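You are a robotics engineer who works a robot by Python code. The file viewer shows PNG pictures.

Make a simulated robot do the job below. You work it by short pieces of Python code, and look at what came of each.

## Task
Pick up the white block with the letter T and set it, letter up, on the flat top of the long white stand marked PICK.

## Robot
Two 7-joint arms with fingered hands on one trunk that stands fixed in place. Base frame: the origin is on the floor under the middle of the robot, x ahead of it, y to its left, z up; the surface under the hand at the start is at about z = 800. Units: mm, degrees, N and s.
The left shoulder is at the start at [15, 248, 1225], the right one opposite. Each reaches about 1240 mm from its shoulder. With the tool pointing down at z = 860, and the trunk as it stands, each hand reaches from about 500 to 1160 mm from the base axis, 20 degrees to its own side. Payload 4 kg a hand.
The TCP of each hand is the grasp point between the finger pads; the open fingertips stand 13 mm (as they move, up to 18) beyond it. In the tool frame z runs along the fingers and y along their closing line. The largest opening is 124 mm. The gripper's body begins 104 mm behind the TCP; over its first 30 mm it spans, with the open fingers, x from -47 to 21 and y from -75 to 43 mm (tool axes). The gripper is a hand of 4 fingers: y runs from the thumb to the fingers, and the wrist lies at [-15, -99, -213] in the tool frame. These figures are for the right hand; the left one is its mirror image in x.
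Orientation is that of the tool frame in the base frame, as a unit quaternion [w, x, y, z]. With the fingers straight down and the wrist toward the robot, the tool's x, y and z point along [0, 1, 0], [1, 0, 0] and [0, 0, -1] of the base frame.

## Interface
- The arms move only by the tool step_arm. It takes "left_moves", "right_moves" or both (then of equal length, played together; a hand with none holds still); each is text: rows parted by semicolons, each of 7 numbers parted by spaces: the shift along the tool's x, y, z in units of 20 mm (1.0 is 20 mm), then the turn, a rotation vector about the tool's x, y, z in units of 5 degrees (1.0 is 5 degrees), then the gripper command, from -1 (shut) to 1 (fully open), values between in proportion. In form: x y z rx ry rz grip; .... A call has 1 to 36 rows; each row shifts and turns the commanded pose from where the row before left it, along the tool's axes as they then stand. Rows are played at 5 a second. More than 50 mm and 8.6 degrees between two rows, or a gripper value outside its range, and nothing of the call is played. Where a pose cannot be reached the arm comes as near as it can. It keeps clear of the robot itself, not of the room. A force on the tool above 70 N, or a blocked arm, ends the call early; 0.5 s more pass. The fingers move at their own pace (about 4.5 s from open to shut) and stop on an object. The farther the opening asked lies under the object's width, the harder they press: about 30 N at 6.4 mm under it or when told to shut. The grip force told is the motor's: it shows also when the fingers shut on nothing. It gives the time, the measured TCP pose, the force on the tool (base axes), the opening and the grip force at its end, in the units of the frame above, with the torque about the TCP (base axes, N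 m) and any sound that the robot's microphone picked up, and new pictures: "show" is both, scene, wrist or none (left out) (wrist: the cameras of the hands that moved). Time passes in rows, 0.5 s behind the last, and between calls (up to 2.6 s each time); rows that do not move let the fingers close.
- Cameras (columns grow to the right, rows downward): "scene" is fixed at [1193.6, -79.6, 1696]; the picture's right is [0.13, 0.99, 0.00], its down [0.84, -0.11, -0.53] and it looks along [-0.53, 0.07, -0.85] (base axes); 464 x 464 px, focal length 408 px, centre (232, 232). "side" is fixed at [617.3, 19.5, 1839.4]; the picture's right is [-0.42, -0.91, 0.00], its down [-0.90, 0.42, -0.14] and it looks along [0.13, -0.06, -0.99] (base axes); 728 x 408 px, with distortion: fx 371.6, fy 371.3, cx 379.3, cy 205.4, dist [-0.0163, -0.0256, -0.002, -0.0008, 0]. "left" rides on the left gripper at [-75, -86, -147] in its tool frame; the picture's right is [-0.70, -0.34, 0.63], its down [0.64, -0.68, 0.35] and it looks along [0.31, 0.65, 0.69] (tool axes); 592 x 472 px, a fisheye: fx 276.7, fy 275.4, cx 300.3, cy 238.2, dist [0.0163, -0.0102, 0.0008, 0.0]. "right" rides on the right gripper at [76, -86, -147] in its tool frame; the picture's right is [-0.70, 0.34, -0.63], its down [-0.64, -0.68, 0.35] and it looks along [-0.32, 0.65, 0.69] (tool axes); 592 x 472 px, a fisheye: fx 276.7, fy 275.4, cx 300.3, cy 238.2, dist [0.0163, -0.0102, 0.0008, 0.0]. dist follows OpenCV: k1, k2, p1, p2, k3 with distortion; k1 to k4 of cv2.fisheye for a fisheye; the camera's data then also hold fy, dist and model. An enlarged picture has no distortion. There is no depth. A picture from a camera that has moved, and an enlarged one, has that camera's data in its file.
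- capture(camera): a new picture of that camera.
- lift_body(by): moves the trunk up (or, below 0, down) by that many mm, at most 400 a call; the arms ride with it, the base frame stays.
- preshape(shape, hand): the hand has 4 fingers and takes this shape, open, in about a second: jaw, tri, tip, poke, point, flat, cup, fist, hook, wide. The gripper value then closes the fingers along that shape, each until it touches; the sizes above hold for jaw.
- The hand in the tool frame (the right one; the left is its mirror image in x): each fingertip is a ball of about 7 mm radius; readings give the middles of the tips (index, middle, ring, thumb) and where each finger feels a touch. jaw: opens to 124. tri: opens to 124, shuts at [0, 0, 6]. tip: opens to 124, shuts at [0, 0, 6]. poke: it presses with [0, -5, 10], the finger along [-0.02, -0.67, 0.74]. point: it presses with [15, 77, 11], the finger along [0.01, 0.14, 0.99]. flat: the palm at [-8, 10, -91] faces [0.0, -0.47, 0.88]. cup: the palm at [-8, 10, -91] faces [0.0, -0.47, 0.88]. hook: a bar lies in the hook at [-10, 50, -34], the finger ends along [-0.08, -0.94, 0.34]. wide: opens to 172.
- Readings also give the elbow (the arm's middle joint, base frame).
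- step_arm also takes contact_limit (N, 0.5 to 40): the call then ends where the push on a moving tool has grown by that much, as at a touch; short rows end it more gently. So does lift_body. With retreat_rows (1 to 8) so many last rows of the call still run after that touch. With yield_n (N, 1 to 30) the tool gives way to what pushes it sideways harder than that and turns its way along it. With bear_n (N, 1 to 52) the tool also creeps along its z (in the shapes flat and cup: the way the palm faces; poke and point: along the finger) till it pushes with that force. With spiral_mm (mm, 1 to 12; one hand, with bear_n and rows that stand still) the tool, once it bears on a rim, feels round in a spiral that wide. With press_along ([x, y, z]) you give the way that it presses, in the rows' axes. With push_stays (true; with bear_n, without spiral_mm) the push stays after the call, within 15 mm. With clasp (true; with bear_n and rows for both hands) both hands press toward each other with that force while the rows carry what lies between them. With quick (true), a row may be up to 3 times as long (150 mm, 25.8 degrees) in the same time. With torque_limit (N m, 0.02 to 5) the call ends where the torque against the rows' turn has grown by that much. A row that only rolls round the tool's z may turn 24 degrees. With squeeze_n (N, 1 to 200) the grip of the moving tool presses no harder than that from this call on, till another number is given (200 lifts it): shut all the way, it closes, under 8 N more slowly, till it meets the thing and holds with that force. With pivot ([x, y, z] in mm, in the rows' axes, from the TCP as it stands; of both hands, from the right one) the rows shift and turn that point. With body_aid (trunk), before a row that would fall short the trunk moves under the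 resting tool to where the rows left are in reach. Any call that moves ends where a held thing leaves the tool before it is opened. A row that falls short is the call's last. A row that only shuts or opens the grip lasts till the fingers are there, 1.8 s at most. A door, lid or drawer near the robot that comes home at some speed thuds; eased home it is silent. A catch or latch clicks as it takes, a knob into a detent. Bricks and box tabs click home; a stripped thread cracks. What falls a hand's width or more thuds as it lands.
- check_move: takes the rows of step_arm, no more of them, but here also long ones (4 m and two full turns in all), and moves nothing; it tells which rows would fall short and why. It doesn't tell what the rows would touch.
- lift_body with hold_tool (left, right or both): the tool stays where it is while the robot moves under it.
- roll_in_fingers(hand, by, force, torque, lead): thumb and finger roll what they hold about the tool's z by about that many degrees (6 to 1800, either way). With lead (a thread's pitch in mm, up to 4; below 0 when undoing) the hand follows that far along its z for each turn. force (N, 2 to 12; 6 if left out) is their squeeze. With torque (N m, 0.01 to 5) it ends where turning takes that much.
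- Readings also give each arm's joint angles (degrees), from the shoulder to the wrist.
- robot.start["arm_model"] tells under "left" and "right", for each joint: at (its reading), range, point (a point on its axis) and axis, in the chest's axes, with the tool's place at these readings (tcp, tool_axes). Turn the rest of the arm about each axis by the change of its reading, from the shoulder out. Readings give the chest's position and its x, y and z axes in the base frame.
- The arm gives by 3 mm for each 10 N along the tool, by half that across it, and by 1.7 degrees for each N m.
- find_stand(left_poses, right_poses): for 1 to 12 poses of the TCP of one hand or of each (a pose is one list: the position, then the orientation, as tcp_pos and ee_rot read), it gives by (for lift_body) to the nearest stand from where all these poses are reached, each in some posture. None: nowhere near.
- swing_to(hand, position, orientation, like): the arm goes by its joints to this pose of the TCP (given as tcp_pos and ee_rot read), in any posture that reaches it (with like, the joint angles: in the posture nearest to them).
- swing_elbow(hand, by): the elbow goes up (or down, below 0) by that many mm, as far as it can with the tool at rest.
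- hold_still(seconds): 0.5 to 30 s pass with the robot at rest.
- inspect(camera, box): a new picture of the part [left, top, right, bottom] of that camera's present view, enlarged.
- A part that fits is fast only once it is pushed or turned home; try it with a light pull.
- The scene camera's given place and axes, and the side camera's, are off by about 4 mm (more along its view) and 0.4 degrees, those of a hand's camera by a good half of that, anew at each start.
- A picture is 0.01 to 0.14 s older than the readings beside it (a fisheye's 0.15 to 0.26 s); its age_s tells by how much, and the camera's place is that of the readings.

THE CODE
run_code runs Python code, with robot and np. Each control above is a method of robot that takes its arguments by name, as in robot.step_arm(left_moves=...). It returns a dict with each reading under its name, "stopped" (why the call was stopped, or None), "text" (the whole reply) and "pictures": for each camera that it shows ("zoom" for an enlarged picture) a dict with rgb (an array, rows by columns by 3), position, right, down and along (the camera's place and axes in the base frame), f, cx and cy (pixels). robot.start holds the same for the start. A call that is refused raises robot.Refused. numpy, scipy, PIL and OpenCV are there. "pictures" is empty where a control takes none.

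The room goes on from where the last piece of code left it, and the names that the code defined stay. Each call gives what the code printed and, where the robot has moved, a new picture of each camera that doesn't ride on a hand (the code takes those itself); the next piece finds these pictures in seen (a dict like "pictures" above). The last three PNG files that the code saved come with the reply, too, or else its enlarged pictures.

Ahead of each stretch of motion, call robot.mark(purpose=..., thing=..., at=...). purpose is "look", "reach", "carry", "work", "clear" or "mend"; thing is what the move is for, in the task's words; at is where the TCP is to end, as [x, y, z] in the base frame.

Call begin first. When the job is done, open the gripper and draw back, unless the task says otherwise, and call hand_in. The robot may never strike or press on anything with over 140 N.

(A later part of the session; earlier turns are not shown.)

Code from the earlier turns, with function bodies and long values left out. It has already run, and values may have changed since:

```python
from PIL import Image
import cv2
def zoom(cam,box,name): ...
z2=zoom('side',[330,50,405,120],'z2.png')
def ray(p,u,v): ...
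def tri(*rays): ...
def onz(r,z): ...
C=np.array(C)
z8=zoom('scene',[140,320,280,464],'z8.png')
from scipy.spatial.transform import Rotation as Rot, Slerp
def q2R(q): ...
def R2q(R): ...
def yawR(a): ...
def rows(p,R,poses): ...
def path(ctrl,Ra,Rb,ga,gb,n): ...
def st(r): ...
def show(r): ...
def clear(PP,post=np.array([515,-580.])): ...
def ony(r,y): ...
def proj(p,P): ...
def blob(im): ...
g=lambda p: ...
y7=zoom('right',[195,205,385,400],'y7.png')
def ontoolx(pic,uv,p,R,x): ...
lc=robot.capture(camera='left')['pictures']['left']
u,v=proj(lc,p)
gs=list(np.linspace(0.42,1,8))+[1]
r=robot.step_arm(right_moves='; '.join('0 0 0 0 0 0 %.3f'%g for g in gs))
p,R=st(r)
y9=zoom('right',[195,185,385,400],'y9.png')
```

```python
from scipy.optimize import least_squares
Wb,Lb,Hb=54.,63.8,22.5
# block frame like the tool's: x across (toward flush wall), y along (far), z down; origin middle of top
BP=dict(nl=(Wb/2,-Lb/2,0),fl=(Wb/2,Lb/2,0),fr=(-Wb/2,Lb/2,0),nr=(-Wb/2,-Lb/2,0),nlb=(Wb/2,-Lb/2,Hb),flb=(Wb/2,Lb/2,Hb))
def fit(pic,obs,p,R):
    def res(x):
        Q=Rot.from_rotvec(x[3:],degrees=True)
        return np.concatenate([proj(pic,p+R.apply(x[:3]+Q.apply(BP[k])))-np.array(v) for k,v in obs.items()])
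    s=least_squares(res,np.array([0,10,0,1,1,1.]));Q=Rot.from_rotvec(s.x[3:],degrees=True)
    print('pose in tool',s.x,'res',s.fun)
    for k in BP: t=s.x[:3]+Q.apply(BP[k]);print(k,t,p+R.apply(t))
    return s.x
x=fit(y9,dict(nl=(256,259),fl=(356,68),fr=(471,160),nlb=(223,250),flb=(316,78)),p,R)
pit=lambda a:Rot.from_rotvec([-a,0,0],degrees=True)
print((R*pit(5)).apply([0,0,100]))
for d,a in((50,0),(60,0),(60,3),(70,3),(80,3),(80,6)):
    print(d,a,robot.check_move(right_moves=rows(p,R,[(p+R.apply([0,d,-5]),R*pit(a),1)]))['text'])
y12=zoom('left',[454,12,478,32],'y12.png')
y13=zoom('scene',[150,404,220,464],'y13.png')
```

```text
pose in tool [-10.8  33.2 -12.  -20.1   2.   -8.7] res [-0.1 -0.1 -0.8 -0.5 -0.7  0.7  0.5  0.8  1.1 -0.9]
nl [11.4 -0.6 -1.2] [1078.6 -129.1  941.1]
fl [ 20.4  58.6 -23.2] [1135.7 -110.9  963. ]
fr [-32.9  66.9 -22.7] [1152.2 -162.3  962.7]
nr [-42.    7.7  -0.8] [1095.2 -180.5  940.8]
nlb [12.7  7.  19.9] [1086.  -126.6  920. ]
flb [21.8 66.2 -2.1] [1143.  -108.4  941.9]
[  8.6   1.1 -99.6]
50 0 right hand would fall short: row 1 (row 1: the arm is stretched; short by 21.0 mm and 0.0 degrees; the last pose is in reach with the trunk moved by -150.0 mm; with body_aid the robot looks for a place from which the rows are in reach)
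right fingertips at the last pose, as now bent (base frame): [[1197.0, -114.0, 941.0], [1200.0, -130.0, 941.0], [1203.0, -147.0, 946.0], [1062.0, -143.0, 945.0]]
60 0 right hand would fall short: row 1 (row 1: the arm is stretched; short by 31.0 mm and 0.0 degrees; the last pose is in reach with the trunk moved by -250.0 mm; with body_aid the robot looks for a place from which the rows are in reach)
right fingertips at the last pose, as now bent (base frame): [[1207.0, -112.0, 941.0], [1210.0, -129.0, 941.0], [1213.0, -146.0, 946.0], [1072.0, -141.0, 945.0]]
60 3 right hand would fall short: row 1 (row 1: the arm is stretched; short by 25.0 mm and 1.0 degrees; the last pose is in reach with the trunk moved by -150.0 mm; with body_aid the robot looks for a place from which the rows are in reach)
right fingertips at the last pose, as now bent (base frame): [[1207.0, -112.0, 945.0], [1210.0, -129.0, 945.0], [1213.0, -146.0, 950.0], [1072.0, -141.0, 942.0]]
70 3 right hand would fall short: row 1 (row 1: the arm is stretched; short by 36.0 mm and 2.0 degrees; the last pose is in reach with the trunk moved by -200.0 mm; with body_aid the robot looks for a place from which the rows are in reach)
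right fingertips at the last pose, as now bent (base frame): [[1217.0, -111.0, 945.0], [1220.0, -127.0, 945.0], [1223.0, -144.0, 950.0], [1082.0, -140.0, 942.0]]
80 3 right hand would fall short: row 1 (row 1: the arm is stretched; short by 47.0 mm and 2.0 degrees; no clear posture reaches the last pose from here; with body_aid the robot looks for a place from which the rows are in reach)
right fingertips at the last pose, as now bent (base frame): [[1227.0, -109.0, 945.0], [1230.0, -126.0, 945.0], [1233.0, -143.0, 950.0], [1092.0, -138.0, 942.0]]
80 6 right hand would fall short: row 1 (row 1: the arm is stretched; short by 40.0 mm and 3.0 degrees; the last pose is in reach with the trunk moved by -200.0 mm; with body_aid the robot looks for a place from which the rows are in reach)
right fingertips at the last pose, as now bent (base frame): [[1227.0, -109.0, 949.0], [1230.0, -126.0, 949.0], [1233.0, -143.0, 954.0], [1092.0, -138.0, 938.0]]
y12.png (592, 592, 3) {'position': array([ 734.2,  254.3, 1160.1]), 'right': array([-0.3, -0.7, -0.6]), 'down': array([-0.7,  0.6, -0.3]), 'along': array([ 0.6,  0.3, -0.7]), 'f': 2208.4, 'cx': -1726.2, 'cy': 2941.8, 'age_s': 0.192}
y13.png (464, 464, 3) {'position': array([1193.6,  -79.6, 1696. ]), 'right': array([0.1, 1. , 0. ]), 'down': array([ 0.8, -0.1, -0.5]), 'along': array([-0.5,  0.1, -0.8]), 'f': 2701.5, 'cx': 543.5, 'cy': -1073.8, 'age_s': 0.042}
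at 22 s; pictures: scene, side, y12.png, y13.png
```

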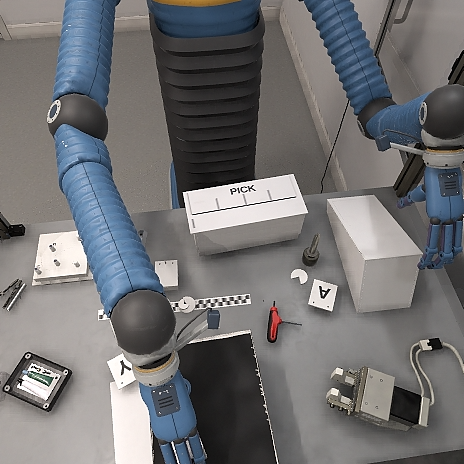

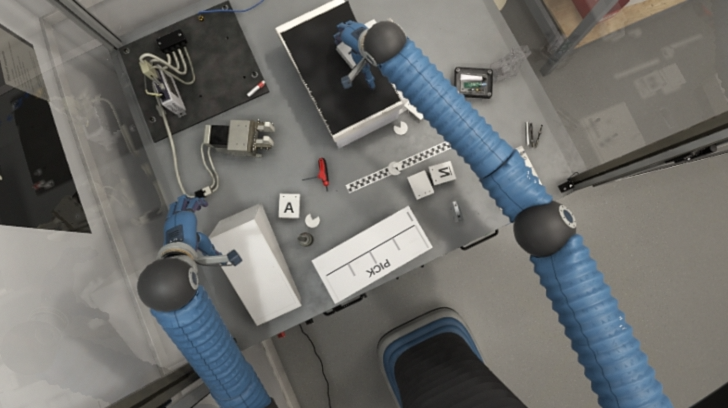

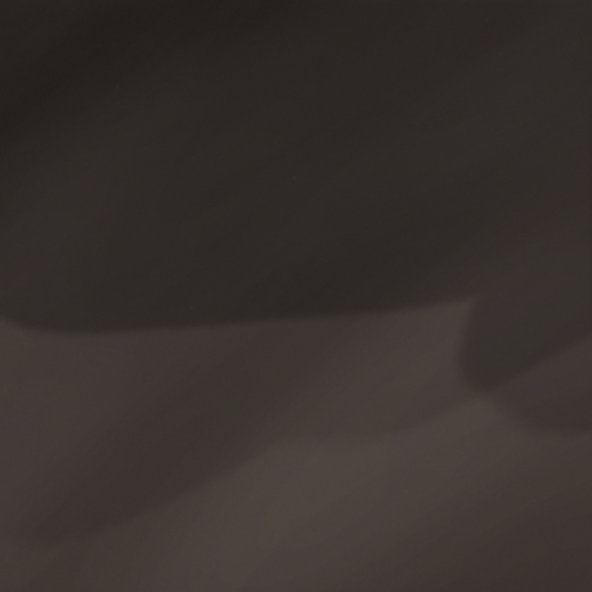

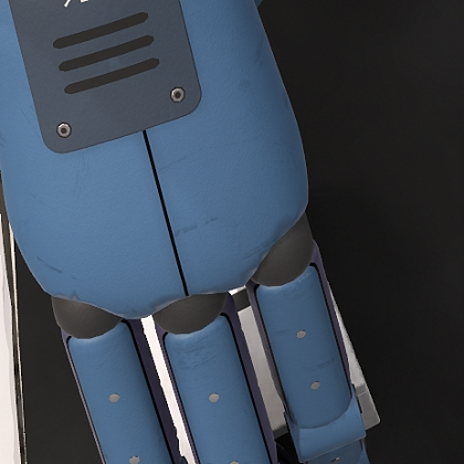

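```python
y14=zoom('scene',[140,320,280,464],'y14.png')
w=robot.capture(camera='right')['pictures']['right'];Image.fromarray(w['rgb']).save('w.png')
y15=zoom('side',[270,0,420,160],'y15.png')
print('old corners',onz(ray(z8,27,70),920),onz(ray(z8,362,22),920),onz(ray(z8,38,460),920))
piv=np.array([-18,70,0.]);K0=p+R.apply(piv);print(K0)
```

```text
y14.png (464, 464, 3) {'position': array([1193.6,  -79.6, 1696. ]), 'right': array([0.1, 1. , 0. ]), 'down': array([ 0.8, -0.1, -0.5]), 'along': array([-0.5,  0.1, -0.8]), 'f': 1313.2, 'cx': 302.9, 'cy': -283.6, 'age_s': 0.042}
y15.png (409, 728, 3) {'position': array([ 617.3,   19.5, 1839.4]), 'right': array([-0.4, -0.9,  0. ]), 'down': array([-0.9,  0.4, -0.1]), 'along': array([ 0.1, -0.1, -1. ]), 'f': 940.6, 'cx': 451.3, 'cy': 523.5, 'age_s': 0.049}
old corners [ 935.2 -211.8  920. ] [932.  -9. 920.] [1140.  -210.1  920. ]
[1152.9 -147.1  939.9]
at 25 s; pictures: y14.png, w.png, y15.png
```

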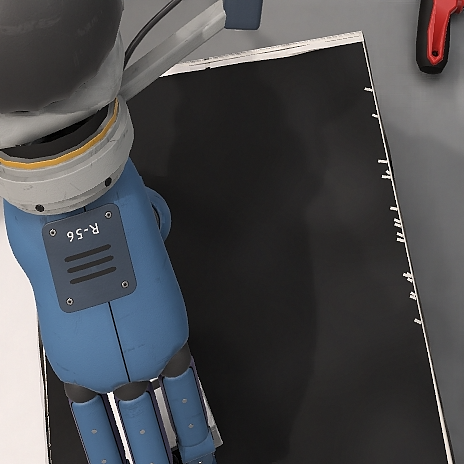

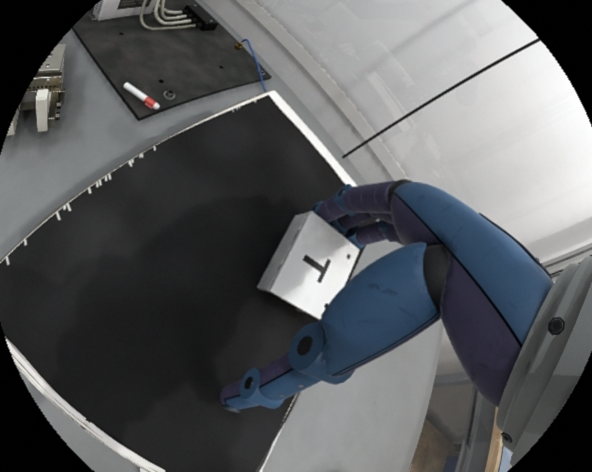

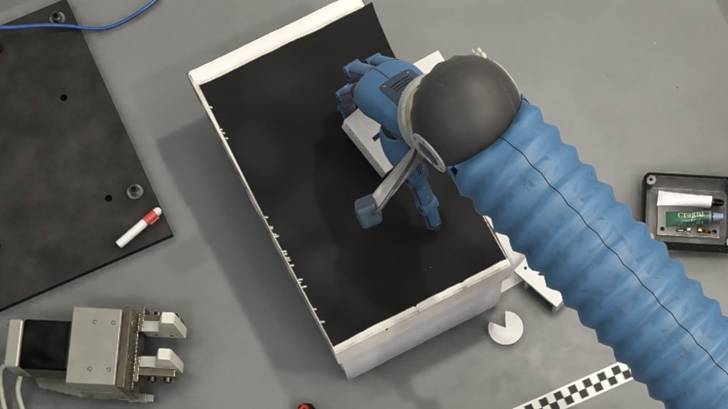

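```python
ss=lambda t:(lambda u:u*u*(3-2*u))(min(1,max(0,t)))
K1=np.array([1052,-150,939.])
P3=[]
for k in range(1,20):
    s=ss(k/13);b=ss((k-11)/8)
    K=K0+(K1-K0)*s+np.array([0,0,-3*b]);Q=yawR(8.9*(1-s))*pit(16*b)
    P3.append((K-Q.apply(piv),Q,1))
print(np.array([P+Q.apply([0.4,-68.8,0.7]) for P,Q,g in P3])[9:])
m=rows(p,R,P3);ck=robot.check_move(right_moves=m)['text'];print(ck)
if ck.startswith('every'):
    robot.mark(purpose='mend',thing='white block with the letter T',at=P3[-1][0].tolist())
    r=robot.step_arm(right_moves=m,contact_limit=5);show(r)
    p,R=st(r)
    y9=zoom('right',[195,185,385,400],'y9.png')
    y10=zoom('left',[480,0,560,80],'y10.png')
    y11=zoom('side',[330,45,405,120],'y11.png')
```

```text
[[ 926.5 -134.1  938.4]
 [ 919.5 -132.8  938.4]
 [ 914.9 -131.9  936.5]
 [ 913.4 -131.6  931.8]
 [ 913.8 -131.6  925.1]
 [ 914.6 -131.6  917.5]
 [ 915.9 -131.6  909.9]
 [ 917.2 -131.6  903.4]
 [ 918.3 -131.6  898.8]
 [ 918.8 -131.6  897.1]]
every row is in reach
right fingertips at the last pose, as now bent (base frame): [[1052.0, -124.0, 932.0], [1052.0, -141.0, 932.0], [1052.0, -158.0, 937.0], [919.0, -132.0, 898.0]]
None 33.2
right_tcp_pos [984.3, -131.6, 917.3]
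right_ee_rot [0.098, 0.701, 0.699, 0.1]
right_wrist_force [0.3, -1.3, 0.8]
right_moment [0.02, 0.03, 0.02]
right_gripper_width 115.5
right_grip_force 0.1
right_shape jaw
right_fingertips [[7.9, 68.5, 5.1], [-9.4, 69.2, 4.9], [-25.0, 69.7, 0.3], [0.4, -68.8, 0.7]]
right_joint angles [60.6, 23.4, -52.0, 77.9, 21.0, -64.2, 44.0]
right_elbow [448.2, -430.5, 993.3]
right joints allow a turn about the tool's z of [150.0, -140.0]
y9.png (592, 592, 3) {'position': array([ 862.3,  -56.8, 1033.6]), 'right': array([ 0.1, -0.7,  0.7]), 'down': array([-0.6, -0.6, -0.5]), 'along': array([ 0.8, -0.3, -0.5]), 'f': 653.2, 'cx': 327.2, 'cy': 133.8, 'age_s': 0.203}
y10.png (592, 592, 3) {'position': array([ 734.2,  253.8, 1160.2]), 'right': array([-0.3, -0.7, -0.6]), 'down': array([-0.7,  0.6, -0.3]), 'along': array([ 0.6,  0.3, -0.7]), 'f': 431.2, 'cx': -332.9, 'cy': 924.5, 'age_s': 0.194}
y11.png (409, 728, 3) {'position': array([ 617.3,   19.5, 1839.4]), 'right': array([-0.4, -0.9,  0. ]), 'down': array([-0.9,  0.4, -0.1]), 'along': array([ 0.1, -0.1, -1. ]), 'f': 2015.6, 'cx': 427.8, 'cy': 871.7, 'age_s': 0.041}
at 34 s; pictures: scene, side, y9.png, y10.png, y11.png
```

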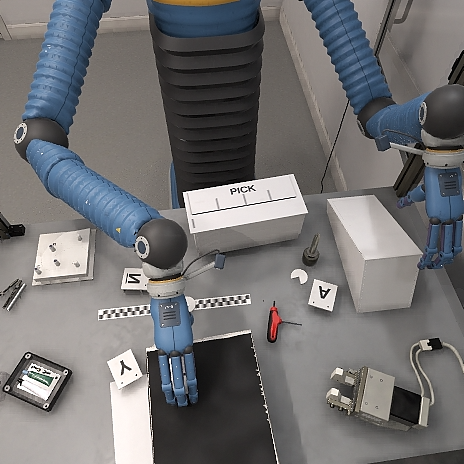

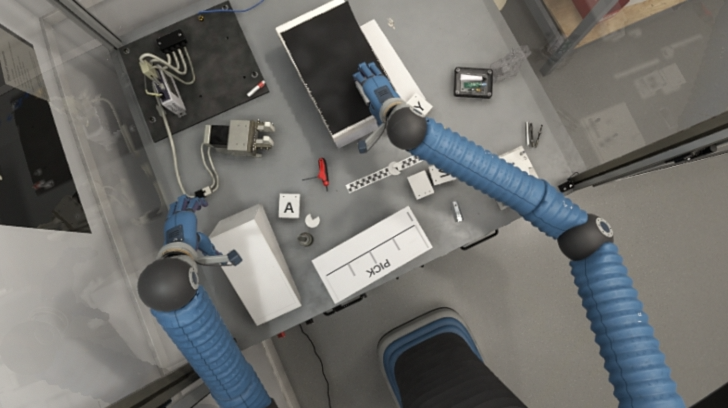

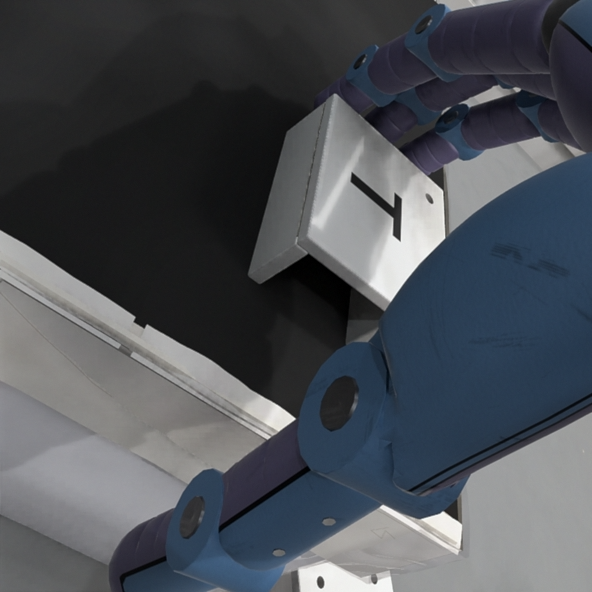

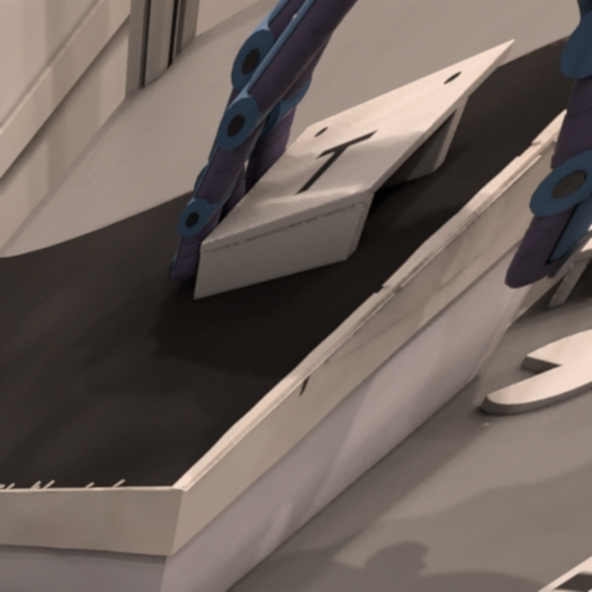

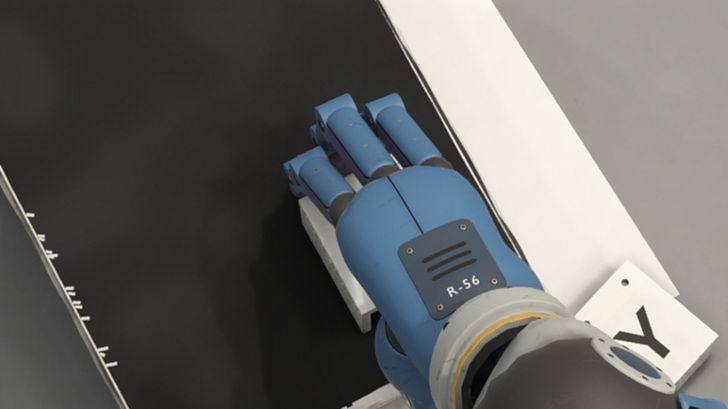

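```python
x=fit(y9,dict(nl=(305,239),fl=(334,94),fr=(444,191),nlb=(248,274),flb=(287,131)),p,R)
Qb=R*Rot.from_rotvec(x[3:],degrees=True);print(Qb.apply([0,100,0]),Qb.apply([0,0,100]),p+R.apply(x[:3]))
for z in (939,940,941):
    D=np.array([onz(ray(y9,*uv),z) for uv in [(305,239),(334,94),(444,191)]]);d=np.diff(D,axis=0);print(z,D.round(1).tolist(),np.linalg.norm(d,axis=1),np.degrees(np.arctan2(d[:,1],d[:,0])))
print('first grip, for the camera offset (touches: near top edge y -35.3 z -1.3, far lower edge y 27.5 z 1.9)')
fit(y7,dict(nl=(146,331),fl=(276,121),nr=(325,462),nlb=(102,341),flb=(227,147)),np.array([1081.6,-140.3,940.5]),q2R([0.001,0.65,0.76,-0.001]))
print('side',onz(ray(y11,363,314),942)-onz(ray(z2,359,284),942)+C[1],onz(ray(y11,299,199),942)-onz(ray(z2,277,169.5),942)+C[2])
print('thumb open',ontoolx(y9,(191+8,516-7),p,R,10),ontoolx(y9,(338+8,402-7),p,R,12))
```

```text
pose in tool [-13.7  32.  -13.7  15.3  -0.4  -3.2] res [ 0.1 -1.2  0.3  0.2 -0.9 -0.4 -0.6  1.6  1.2 -0.3]
nl [ 11.5  -0.3 -22.2] [ 977.9 -120.1  938.5]
fl [15.  61.2 -5.4] [1041.6 -116.8  939.5]
fr [-38.9  64.2  -5.3] [1044.4 -170.7  940.1]
nr [-42.4   2.8 -22.1] [ 980.7 -174.   939.2]
nlb [11.2 -6.2 -0.4] [ 978.3 -120.4  916. ]
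flb [14.7 55.3 16.3] [1042. -117.  917.]
[99.9  5.2  1.4] [   1.5   -1.1 -100. ] [1011.2 -145.4  939.3]
939 [[977.0, -119.9, 939.0], [1042.5, -117.0, 939.0], [1046.8, -172.6, 939.0]] [65.6 55.8] [  2.5 -85.6]
940 [[975.8, -119.2, 940.0], [1040.6, -116.3, 940.0], [1044.9, -171.4, 940.0]] [64.9 55.2] [  2.5 -85.6]
941 [[974.6, -118.5, 941.0], [1038.7, -115.7, 941.0], [1042.9, -170.1, 941.0]] [64.2 54.6] [  2.5 -85.6]
first grip, for the camera offset (touches: near top edge y -35.3 z -1.3, far lower edge y 27.5 z 1.9)
pose in tool [-6.  -6.3 -0.6  0.1 -0.2  1.9] res [ 1.  -0.8 -2.7  0.1 -0.7  1.4  0.7  0.4  1.5 -1.3]
nl [ 22.1 -37.3  -0.6] [1041.3 -124.3  941. ]
fl [19.9 26.5 -0.4] [1104.7 -116.5  940.8]
fr [-34.   24.6  -0.6] [1111.2 -170.1  941.2]
nr [-31.9 -39.1  -0.7] [1047.9 -177.9  941.3]
nlb [ 22.  -37.4  21.9] [1041.3 -124.4  918.5]
flb [19.9 26.4 22.1] [1104.6 -116.7  918.3]
side [ 979.2 -119.9  943.9] [1043.4 -116.9  944.2]
thumb open [ 10.  -62.6 -25.7] [ 12.  -44.3 -59.5]
at 34 s; pictures: none, as the robot has not moved
```

```python
K0=p+R.apply(piv)
Rg=yawR(3.2)*pit(5);Gp=np.array([1034.5,-144.2,943.0]);K1=Gp+Rg.apply(piv)
P4=[]
for k in range(1,12):
    s=ss(k/11)**1.8;b=ss(k/6)
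    K=K0+(K1-K0)*np.array([s,s,b]);Q=yawR(3.2*s)*pit(16-11*b)
    P4.append((K-Q.apply(piv),Q,1))
print(np.array([np.r_[P+Q.apply([0.4,-68.8,0.7]),P+Q.apply([-9,69,5])] for P,Q,g in P4]))
m=rows(p,R,P4);ck=robot.check_move(right_moves=m)['text'];print(ck)
th=np.array([P+Q.apply([0.4,-68.8,0.7]) for P,Q,g in P4])
if ck.startswith('every') and all((th[:,0]<928)|(th[:,2]>933)):
    robot.mark(purpose='reach',thing='white block with the letter T',at=Gp.tolist())
    r=robot.step_arm(right_moves=m);show(r)
    p,R=st(r)
    y9=zoom('right',[175,235,385,450],'y9.png')
    y10=zoom('left',[480,0,560,80],'y10.png')
```

```text
[[ 917.8 -131.4  900.5 1051.9 -140.8  932.5]
 [ 917.2 -131.6  907.6 1052.3 -140.9  934.8]
 [ 917.6 -132.2  916.9 1053.9 -141.2  937.8]
 [ 920.2 -133.3  926.2 1057.3 -141.8  940.8]
 [ 925.1 -135.   933.4 1062.7 -142.7  943.1]
 [ 932.3 -137.3  936.3 1070.1 -143.9  944. ]
 [ 941.  -139.9  936.3 1078.9 -145.3  944. ]
 [ 950.  -142.7  936.3 1087.9 -146.7  944. ]
 [ 958.1 -145.2  936.3 1096.  -148.   944. ]
 [ 963.9 -146.9  936.3 1101.9 -149.   944. ]
 [ 966.1 -147.6  936.3 1104.1 -149.3  944. ]]
every row is in reach
right fingertips at the last pose, as now bent (base frame): [[1104.0, -132.0, 945.0], [1104.0, -149.0, 945.0], [1106.0, -166.0, 950.0], [966.0, -148.0, 937.0]]
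None 39.2
right_tcp_pos [1034.2, -143.6, 944.5]
right_ee_rot [0.029, 0.687, 0.725, 0.029]
right_wrist_force [-1.2, -1.2, 0.0]
right_moment [-0.01, -0.02, -0.01]
right_gripper_width 115.5
right_grip_force 0.0
right_shape jaw
right_fingertips [[7.9, 68.5, 5.1], [-9.4, 69.2, 4.9], [-25.4, 70.6, 0.2], [0.4, -68.8, 0.7]]
right_joint angles [69.4, 17.6, -51.4, 59.8, 35.5, -66.8, 29.0]
right_elbow [491.8, -376.7, 1056.4]
right joints allow a turn about the tool's z of [90.0, -70.0]
y9.png (592, 592, 3) {'position': array([ 932.9,  -74.9, 1081.9]), 'right': array([ 0.3, -0.7,  0.7]), 'down': array([-0.6, -0.7, -0.4]), 'along': array([ 0.7, -0.3, -0.6]), 'f': 554.0, 'cx': 357.8, 'cy': 6.8, 'age_s': 0.212}
y10.png (592, 592, 3) {'position': array([ 734.2,  254.1, 1160.2]), 'right': array([-0.3, -0.7, -0.6]), 'down': array([-0.7,  0.6, -0.3]), 'along': array([ 0.6,  0.3, -0.7]), 'f': 431.2, 'cx': -332.9, 'cy': 924.5, 'age_s': 0.193}
at 40 s; pictures: scene, side, y9.png, y10.png
```

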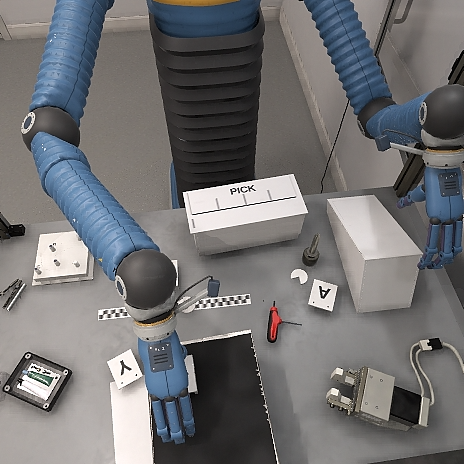

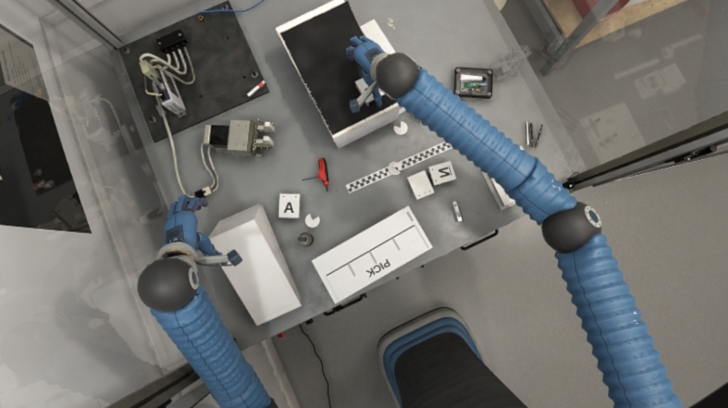

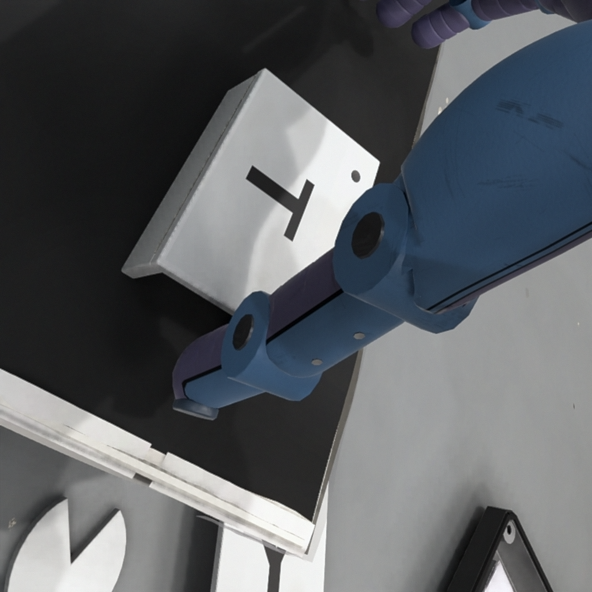

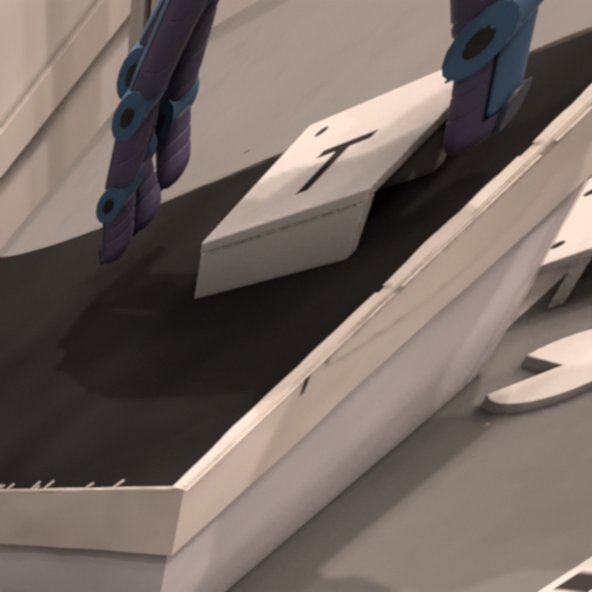

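```python
x=fit(y9,dict(nl=(159,259),fl=(265,68),fr=(380,163),nlb=(121,269),flb=(228,91)),p,R)
```

```text
pose in tool [ -1.2 -25.8   0.8   6.1  -0.1   0.7] res [-0.2 -0.5  0.1  0.  -0.7 -0.1  0.1  0.9  0.8 -0.5]
nl [ 26.2 -57.2  -2.5] [ 975.6 -120.5  942.2]
fl [25.4  6.2  4.3] [1039.4 -117.9  940.6]
fr [-28.6   5.5   4.2] [1041.6 -171.9  940.9]
nr [-27.8 -57.9  -2.6] [ 977.9 -174.5  942.4]
nlb [ 26.2 -59.6  19.9] [ 975.1 -120.6  919.7]
flb [25.4  3.8 26.7] [1038.8 -118.   918.1]
at 40 s; pictures: none, as the robot has not moved
```

```python
robot.mark(purpose='reach',thing='white block with the letter T',at=(p+R.apply([0,-1,0.5])).tolist())
r=robot.step_arm(right_moves='0 -0.05 0.025 0 0 0 -1; '+'; '.join(['0 0 0 0 0 0 -1']*23),squeeze_n=8);show(r)
p,R=st(r)
y9=zoom('right',[175,235,385,450],'y9.png')
y10=zoom('left',[480,0,560,80],'y10.png')
```

```text
None 45.2
right_tcp_pos [1033.2, -144.0, 944.0]
right_ee_rot [0.029, 0.687, 0.725, 0.029]
right_wrist_force [0.6, -0.3, 2.1]
right_mean force [0.09, 0.07, 0.44]
right_moment [0.0, 0.05, -0.01]
right_gripper_width 70.3
right_grip_force 8.0
right_shape jaw
right_fingertips [[7.9, 33.0, 4.7], [-9.3, 35.0, 4.1], [-24.7, 33.3, 0.3], [-0.3, -46.4, 5.1]]
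right_touch [[7.5, 27.6, 4.6], [-9.1, 29.3, 3.9], [-25.1, 29.2, 4.0], [1.9, -33.4, -1.4]]
right_joint angles [69.4, 17.7, -51.4, 59.9, 35.5, -66.8, 29.0]
right_elbow [490.2, -380.3, 1057.3]
right joints allow a turn about the tool's z of [90.0, -70.0]
y9.png (592, 592, 3) {'position': array([ 932.5,  -74.9, 1081.6]), 'right': array([ 0.3, -0.7,  0.7]), 'down': array([-0.6, -0.7, -0.4]), 'along': array([ 0.7, -0.3, -0.6]), 'f': 554.0, 'cx': 357.8, 'cy': 6.8, 'age_s': 0.226}
y10.png (592, 592, 3) {'position': array([ 734.1,  254.1, 1160.2]), 'right': array([-0.3, -0.7, -0.6]), 'down': array([-0.7,  0.6, -0.3]), 'along': array([ 0.6,  0.3, -0.7]), 'f': 431.2, 'cx': -332.9, 'cy': 924.5, 'age_s': 0.217}
at 46 s; pictures: scene, side, y9.png, y10.png
```

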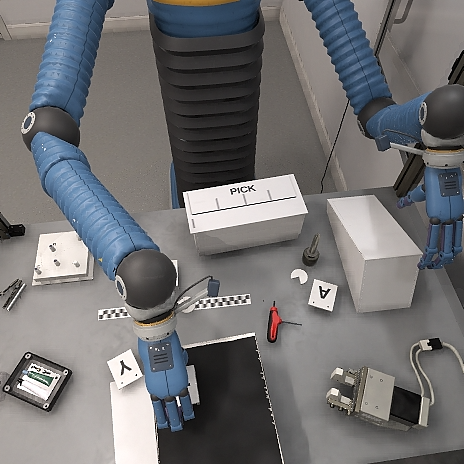

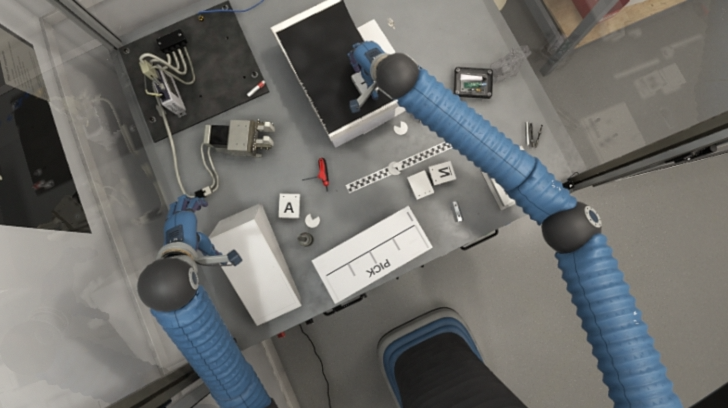

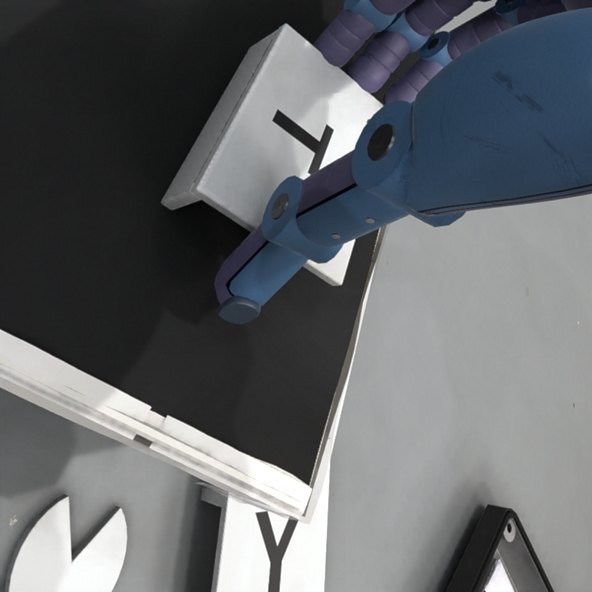

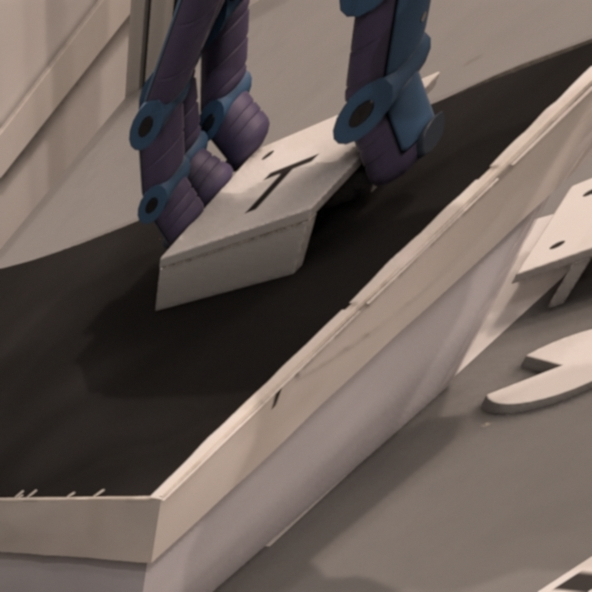

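```python
x0=fit(y9,dict(nl=(200,188),fl=(286,23),nr=(343,283),nlb=(161,202),flb=(251,46)),p,R)
pg,Rg=p.copy(),R
robot.mark(purpose='carry',thing='white block with the letter T',at=[632,20,940.])
P5=[(p+np.array([-0.15*dz,0,dz]),R,-1) for dz in (1,3,6.5,10,12)]
r=robot.step_arm(right_moves=rows(p,R,P5));show(r)
p,R=st(r)
y9=zoom('right',[175,235,385,450],'y9.png')
y10=zoom('left',[480,0,560,80],'y10.png')
```

```text
pose in tool [-0.4 -5.   2.6  5.   0.8 -1.1] res [-0.3 -0.3  0.2  0.  -0.2  0.3  0.7  0.2 -0.5 -0.2]
nl [ 26.  -37.2  -0.6] [ 994.7 -120.1  941.5]
fl [27.2 26.3  5. ] [1058.3 -115.4  941.1]
fr [-26.8  27.3   5.8] [1062.3 -169.3  940.5]
nr [-28.  -36.2   0.2] [ 998.7 -173.9  940.9]
nlb [ 26.3 -39.2  21.8] [ 994.6 -119.8  919. ]
flb [27.5 24.3 27.4] [1058.2 -115.2  918.6]
None 47.8
right_tcp_pos [1033.8, -143.9, 955.3]
right_ee_rot [0.029, 0.687, 0.725, 0.029]
right_wrist_force [-0.2, 0.2, -0.8]
right_moment [0.0, -0.01, -0.02]
right_gripper_width 68.1
right_grip_force 7.6
right_shape jaw
right_fingertips [[7.9, 33.0, 4.7], [-9.3, 35.0, 4.1], [-25.0, 33.5, -0.1], [-0.3, -46.4, 5.1]]
right_touch [[7.7, 28.0, 4.3], [-8.8, 27.8, 4.3], None, [0.6, -36.7, -1.0]]
right_joint angles [69.9, 17.7, -51.1, 60.3, 35.7, -67.6, 28.9]
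right_elbow [489.5, -379.5, 1064.7]
right joints allow a turn about the tool's z of [90.0, -70.0]
y9.png (592, 592, 3) {'position': array([ 931.8,  -73.7, 1094.6]), 'right': array([ 0.3, -0.7,  0.7]), 'down': array([-0.6, -0.7, -0.4]), 'along': array([ 0.7, -0.3, -0.6]), 'f': 554.0, 'cx': 357.8, 'cy': 6.8, 'age_s': 0.209}
y10.png (592, 592, 3) {'position': array([ 734.2,  254.1, 1160.1]), 'right': array([-0.3, -0.7, -0.6]), 'down': array([-0.7,  0.6, -0.3]), 'along': array([ 0.6,  0.3, -0.7]), 'f': 431.2, 'cx': -332.9, 'cy': 924.5, 'age_s': 0.191}
at 48 s; pictures: scene, side, y9.png, y10.png
```

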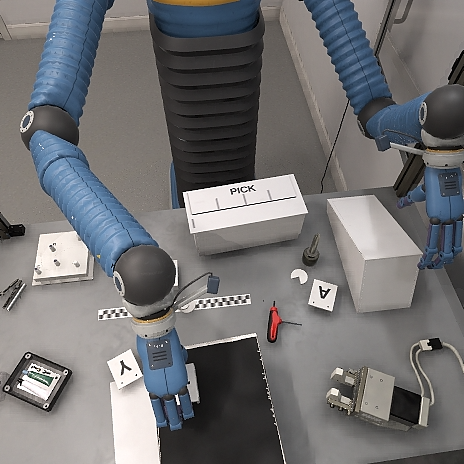

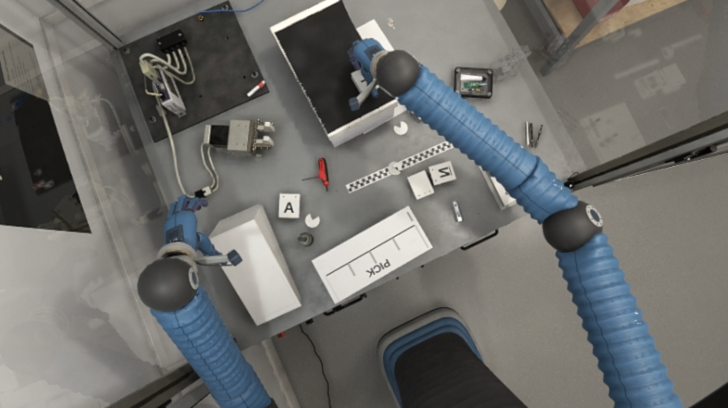

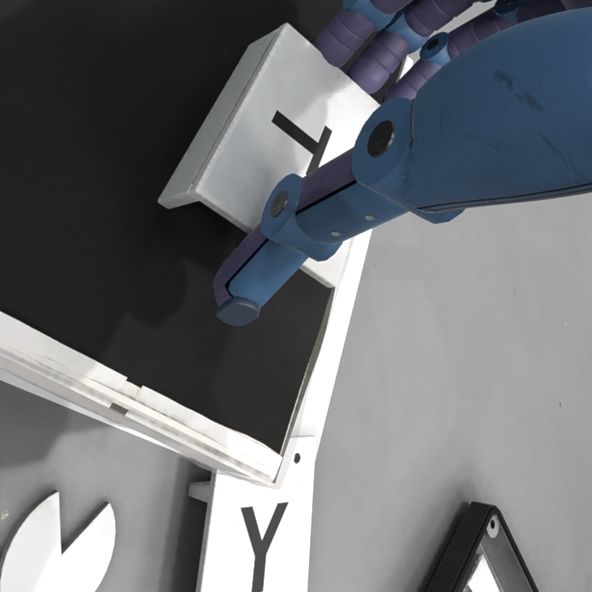

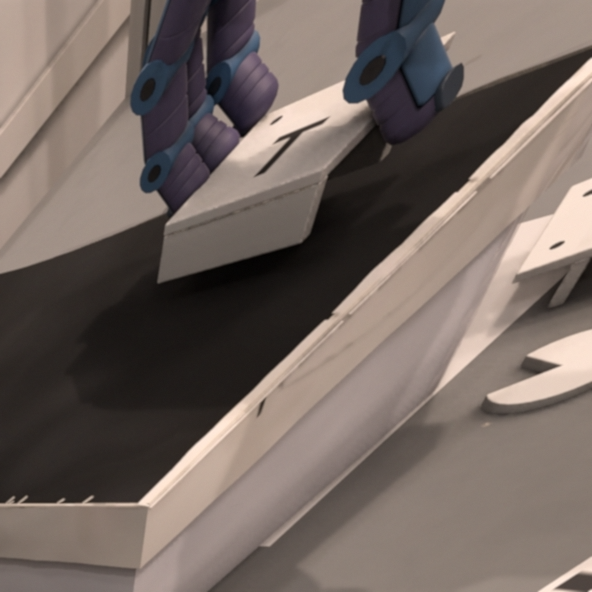

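```python
r=robot.hold_still(seconds=1.0);show(r)
p,R=st(r)
yb=zoom('right',[175,235,385,450],'yb.png')
gr=lambda q:cv2.cvtColor(q['rgb'],cv2.COLOR_RGB2GRAY)
pts=np.float32([(159,202),(286,24),(276,116),(197,200),(279,205),(238,310)]).reshape(-1,1,2)
n_,s_,e_=cv2.calcOpticalFlowPyrLK(gr(y9),gr(yb),pts,None,winSize=(21,21));print((n_-pts).reshape(-1,2))
x1=fit(y9,dict(nl=(196,188),fl=(286,23),nr=(334,287),nlb=(157,202),flb=(251,45)),p,R)
Rp=Rot.from_euler('z',1,degrees=True)*R
Tp=np.array([634,15,940.])
P6=path([p,p+[-30,10,55],[Tp[0]+15,Tp[1]-5,1010],Tp],R,Rp,-1,-1,22)
print(np.array([q[0] for q in P6]));print(clear(P6,np.array([540,-580.])))
print(robot.check_move(right_moves=rows(p,R,P6+[(Tp-[0,0,30],Rp,-1)]))['text'])
```

```text
None 48.8
right_tcp_pos [1033.1, -143.6, 956.4]
right_ee_rot [0.029, 0.687, 0.725, 0.029]
right_wrist_force [-0.4, -0.7, 0.1]
right_mean force [-0.1, -0.11, -0.42]
right_moment [-0.01, 0.02, 0.04]
right_gripper_width 67.4
right_grip_force 8.0
right_shape jaw
right_fingertips [[9.8, 33.7, 5.1], [-9.1, 34.9, 4.3], [-25.0, 33.5, -0.1], [-0.3, -46.4, 5.1]]
right_touch [[9.0, 28.4, 3.5], [-8.8, 28.1, 3.9], [-24.9, 29.0, 4.8], [0.9, -35.4, -2.0]]
right_joint angles [70.0, 17.7, -51.1, 60.3, 35.7, -67.7, 28.9]
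right_elbow [493.4, -379.2, 1063.7]
yb.png (592, 592, 3) {'position': array([ 930.9,  -73.6, 1095.3]), 'right': array([ 0.3, -0.7,  0.7]), 'down': array([-0.6, -0.7, -0.4]), 'along': array([ 0.7, -0.3, -0.6]), 'f': 554.0, 'cx': 357.8, 'cy': 6.8, 'age_s': 0.206}
[[ 0.4 -0.1]
 [-0.4 -0.6]
 [ 0.2 -0.4]
 [ 1.2  0.2]
 [ 1.2 -0.4]
 [ 3.3 -0.4]]
pose in tool [ 0.9 -6.   2.8  3.8  2.6 -0.2] res [-0.6  0.7  0.7  1.   1.  -0.1 -0.2 -1.3 -0.9 -0.1]
nl [ 27.7 -37.9  -0.5] [ 993.9 -118.   953.8]
fl [28.  25.8  3.7] [1057.5 -114.2  954.8]
fr [-25.9  25.9   6.1] [1060.7 -168.1  952.5]
nr [-26.2 -37.8   1.9] [ 997.1 -171.8  951.5]
nlb [ 28.7 -39.4  21.9] [ 994.2 -117.   931.3]
flb [29.  24.3 26.1] [1057.8 -113.3  932.3]
[[1031.7 -143.1  958.7]
 [1026.4 -141.2  964.1]
 [1016.5 -137.4  970.5]
 [1002.2 -131.9  976.5]
 [ 984.2 -124.8  981.9]
 [ 963.1 -116.5  986.4]
 [ 939.5 -107.1  990. ]
 [ 913.9  -96.9  992.7]
 [ 886.8  -86.   994.4]
 [ 858.7  -74.8  995.2]
 [ 830.2  -63.3  995.1]
 [ 801.7  -51.9  994. ]
 [ 773.7  -40.6  992. ]
 [ 746.7  -29.8  988.9]
 [ 721.2  -19.6  984.8]
 [ 697.9  -10.3  979.7]
 [ 677.2   -2.   973.5]
 [ 659.9    4.9  966.2]
 [ 646.6   10.2  957.9]
 [ 638.3   13.4  949.4]
 [ 634.7   14.7  942.6]
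 [ 634.    15.   940. ]]
[181, 178, 171, 163, 155, 147, 141, 135, 131, 128, 127, 126, 127, 128, 129, 131, 134, 136, 139, 140, 141, 142]
every row is in reach
right fingertips at the last pose, as now bent (base frame): [[665.0, 25.0, 906.0], [668.0, 7.0, 906.0], [667.0, -9.0, 911.0], [586.0, 10.0, 899.0]]
at 49 s; pictures: scene, side, yb.png
```

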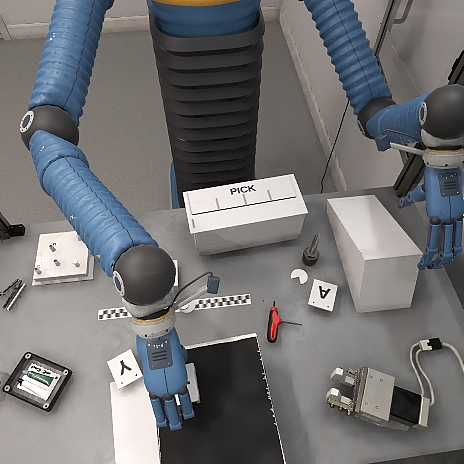

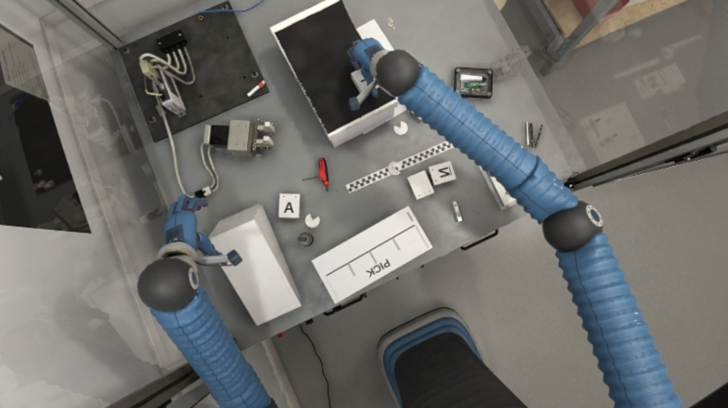

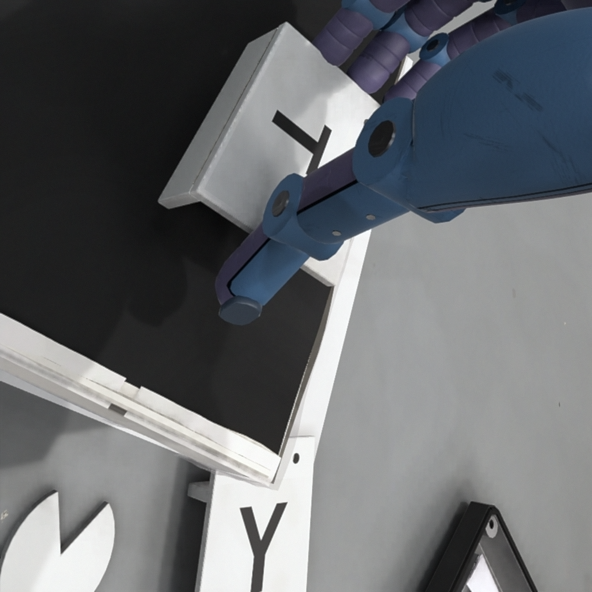

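```python
Rp=Rot.from_euler('z',1,degrees=True)*R*Rot.from_rotvec([0.3,-1,0],degrees=True)
Tp=np.array([636,20,956.])
P6=path([p,p+[-30,10,50],[Tp[0]+15,Tp[1]-5,1010],Tp],R,Rp,-1,-1,22)
robot.mark(purpose='carry',thing='white block with the letter T',at=[636,20,939.])
r=robot.step_arm(right_moves=rows(p,R,P6),show='wrist');show(r)
p,R=st(r)
Image.fromarray(r['pictures']['right']['rgb']).save('w.png')
yc=zoom('right',[175,235,385,450],'yc.png')
w=robot.capture(camera='right')['pictures']['right']
Image.fromarray(cv2.resize(w['rgb'],None,fx=2,fy=2,interpolation=cv2.INTER_CUBIC)).save('w.png')
yd=zoom('scene',[195,150,295,250],'yd.png')
```

```text
stopped in row 19 (right hand): the held thing left the tool; the commanded pose is now the measured one 52.9
right_tcp_pos [651.9, 9.5, 971.2]
right_ee_rot [0.035, 0.682, 0.731, 0.022]
right_wrist_force [0.0, -0.5, 0.4]
right_moment [-0.02, 0.02, 0.02]
right_gripper_width 42.7
right_grip_force 0.1
right_shape jaw
right_fingertips [[7.4, 22.2, 4.6], [-8.8, 27.4, 5.1], [-24.8, 26.4, -0.4], [0.2, -32.0, 6.6]]
right_joint angles [56.9, 23.6, -57.4, 119.1, 25.9, -103.2, 60.6]
right_elbow [427.1, -427.3, 963.8]
right joints allow a turn about the tool's z of [20.0, -240.0]
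yc.png (592, 592, 3) {'position': array([ 551. ,   81.7, 1107.3]), 'right': array([ 0.3, -0.7,  0.7]), 'down': array([-0.6, -0.7, -0.4]), 'along': array([ 0.7, -0.3, -0.6]), 'f': 554.0, 'cx': 357.8, 'cy': 6.8, 'age_s': 0.225}
yd.png (464, 464, 3) {'position': array([1193.6,  -79.6, 1696. ]), 'right': array([0.1, 1. , 0. ]), 'down': array([ 0.8, -0.1, -0.5]), 'along': array([-0.5,  0.1, -0.8]), 'f': 1891.0, 'cx': 171.7, 'cy': 380.5, 'age_s': 0.026}
at 54 s; pictures: scene, side, yc.png, w.png, yd.png
```

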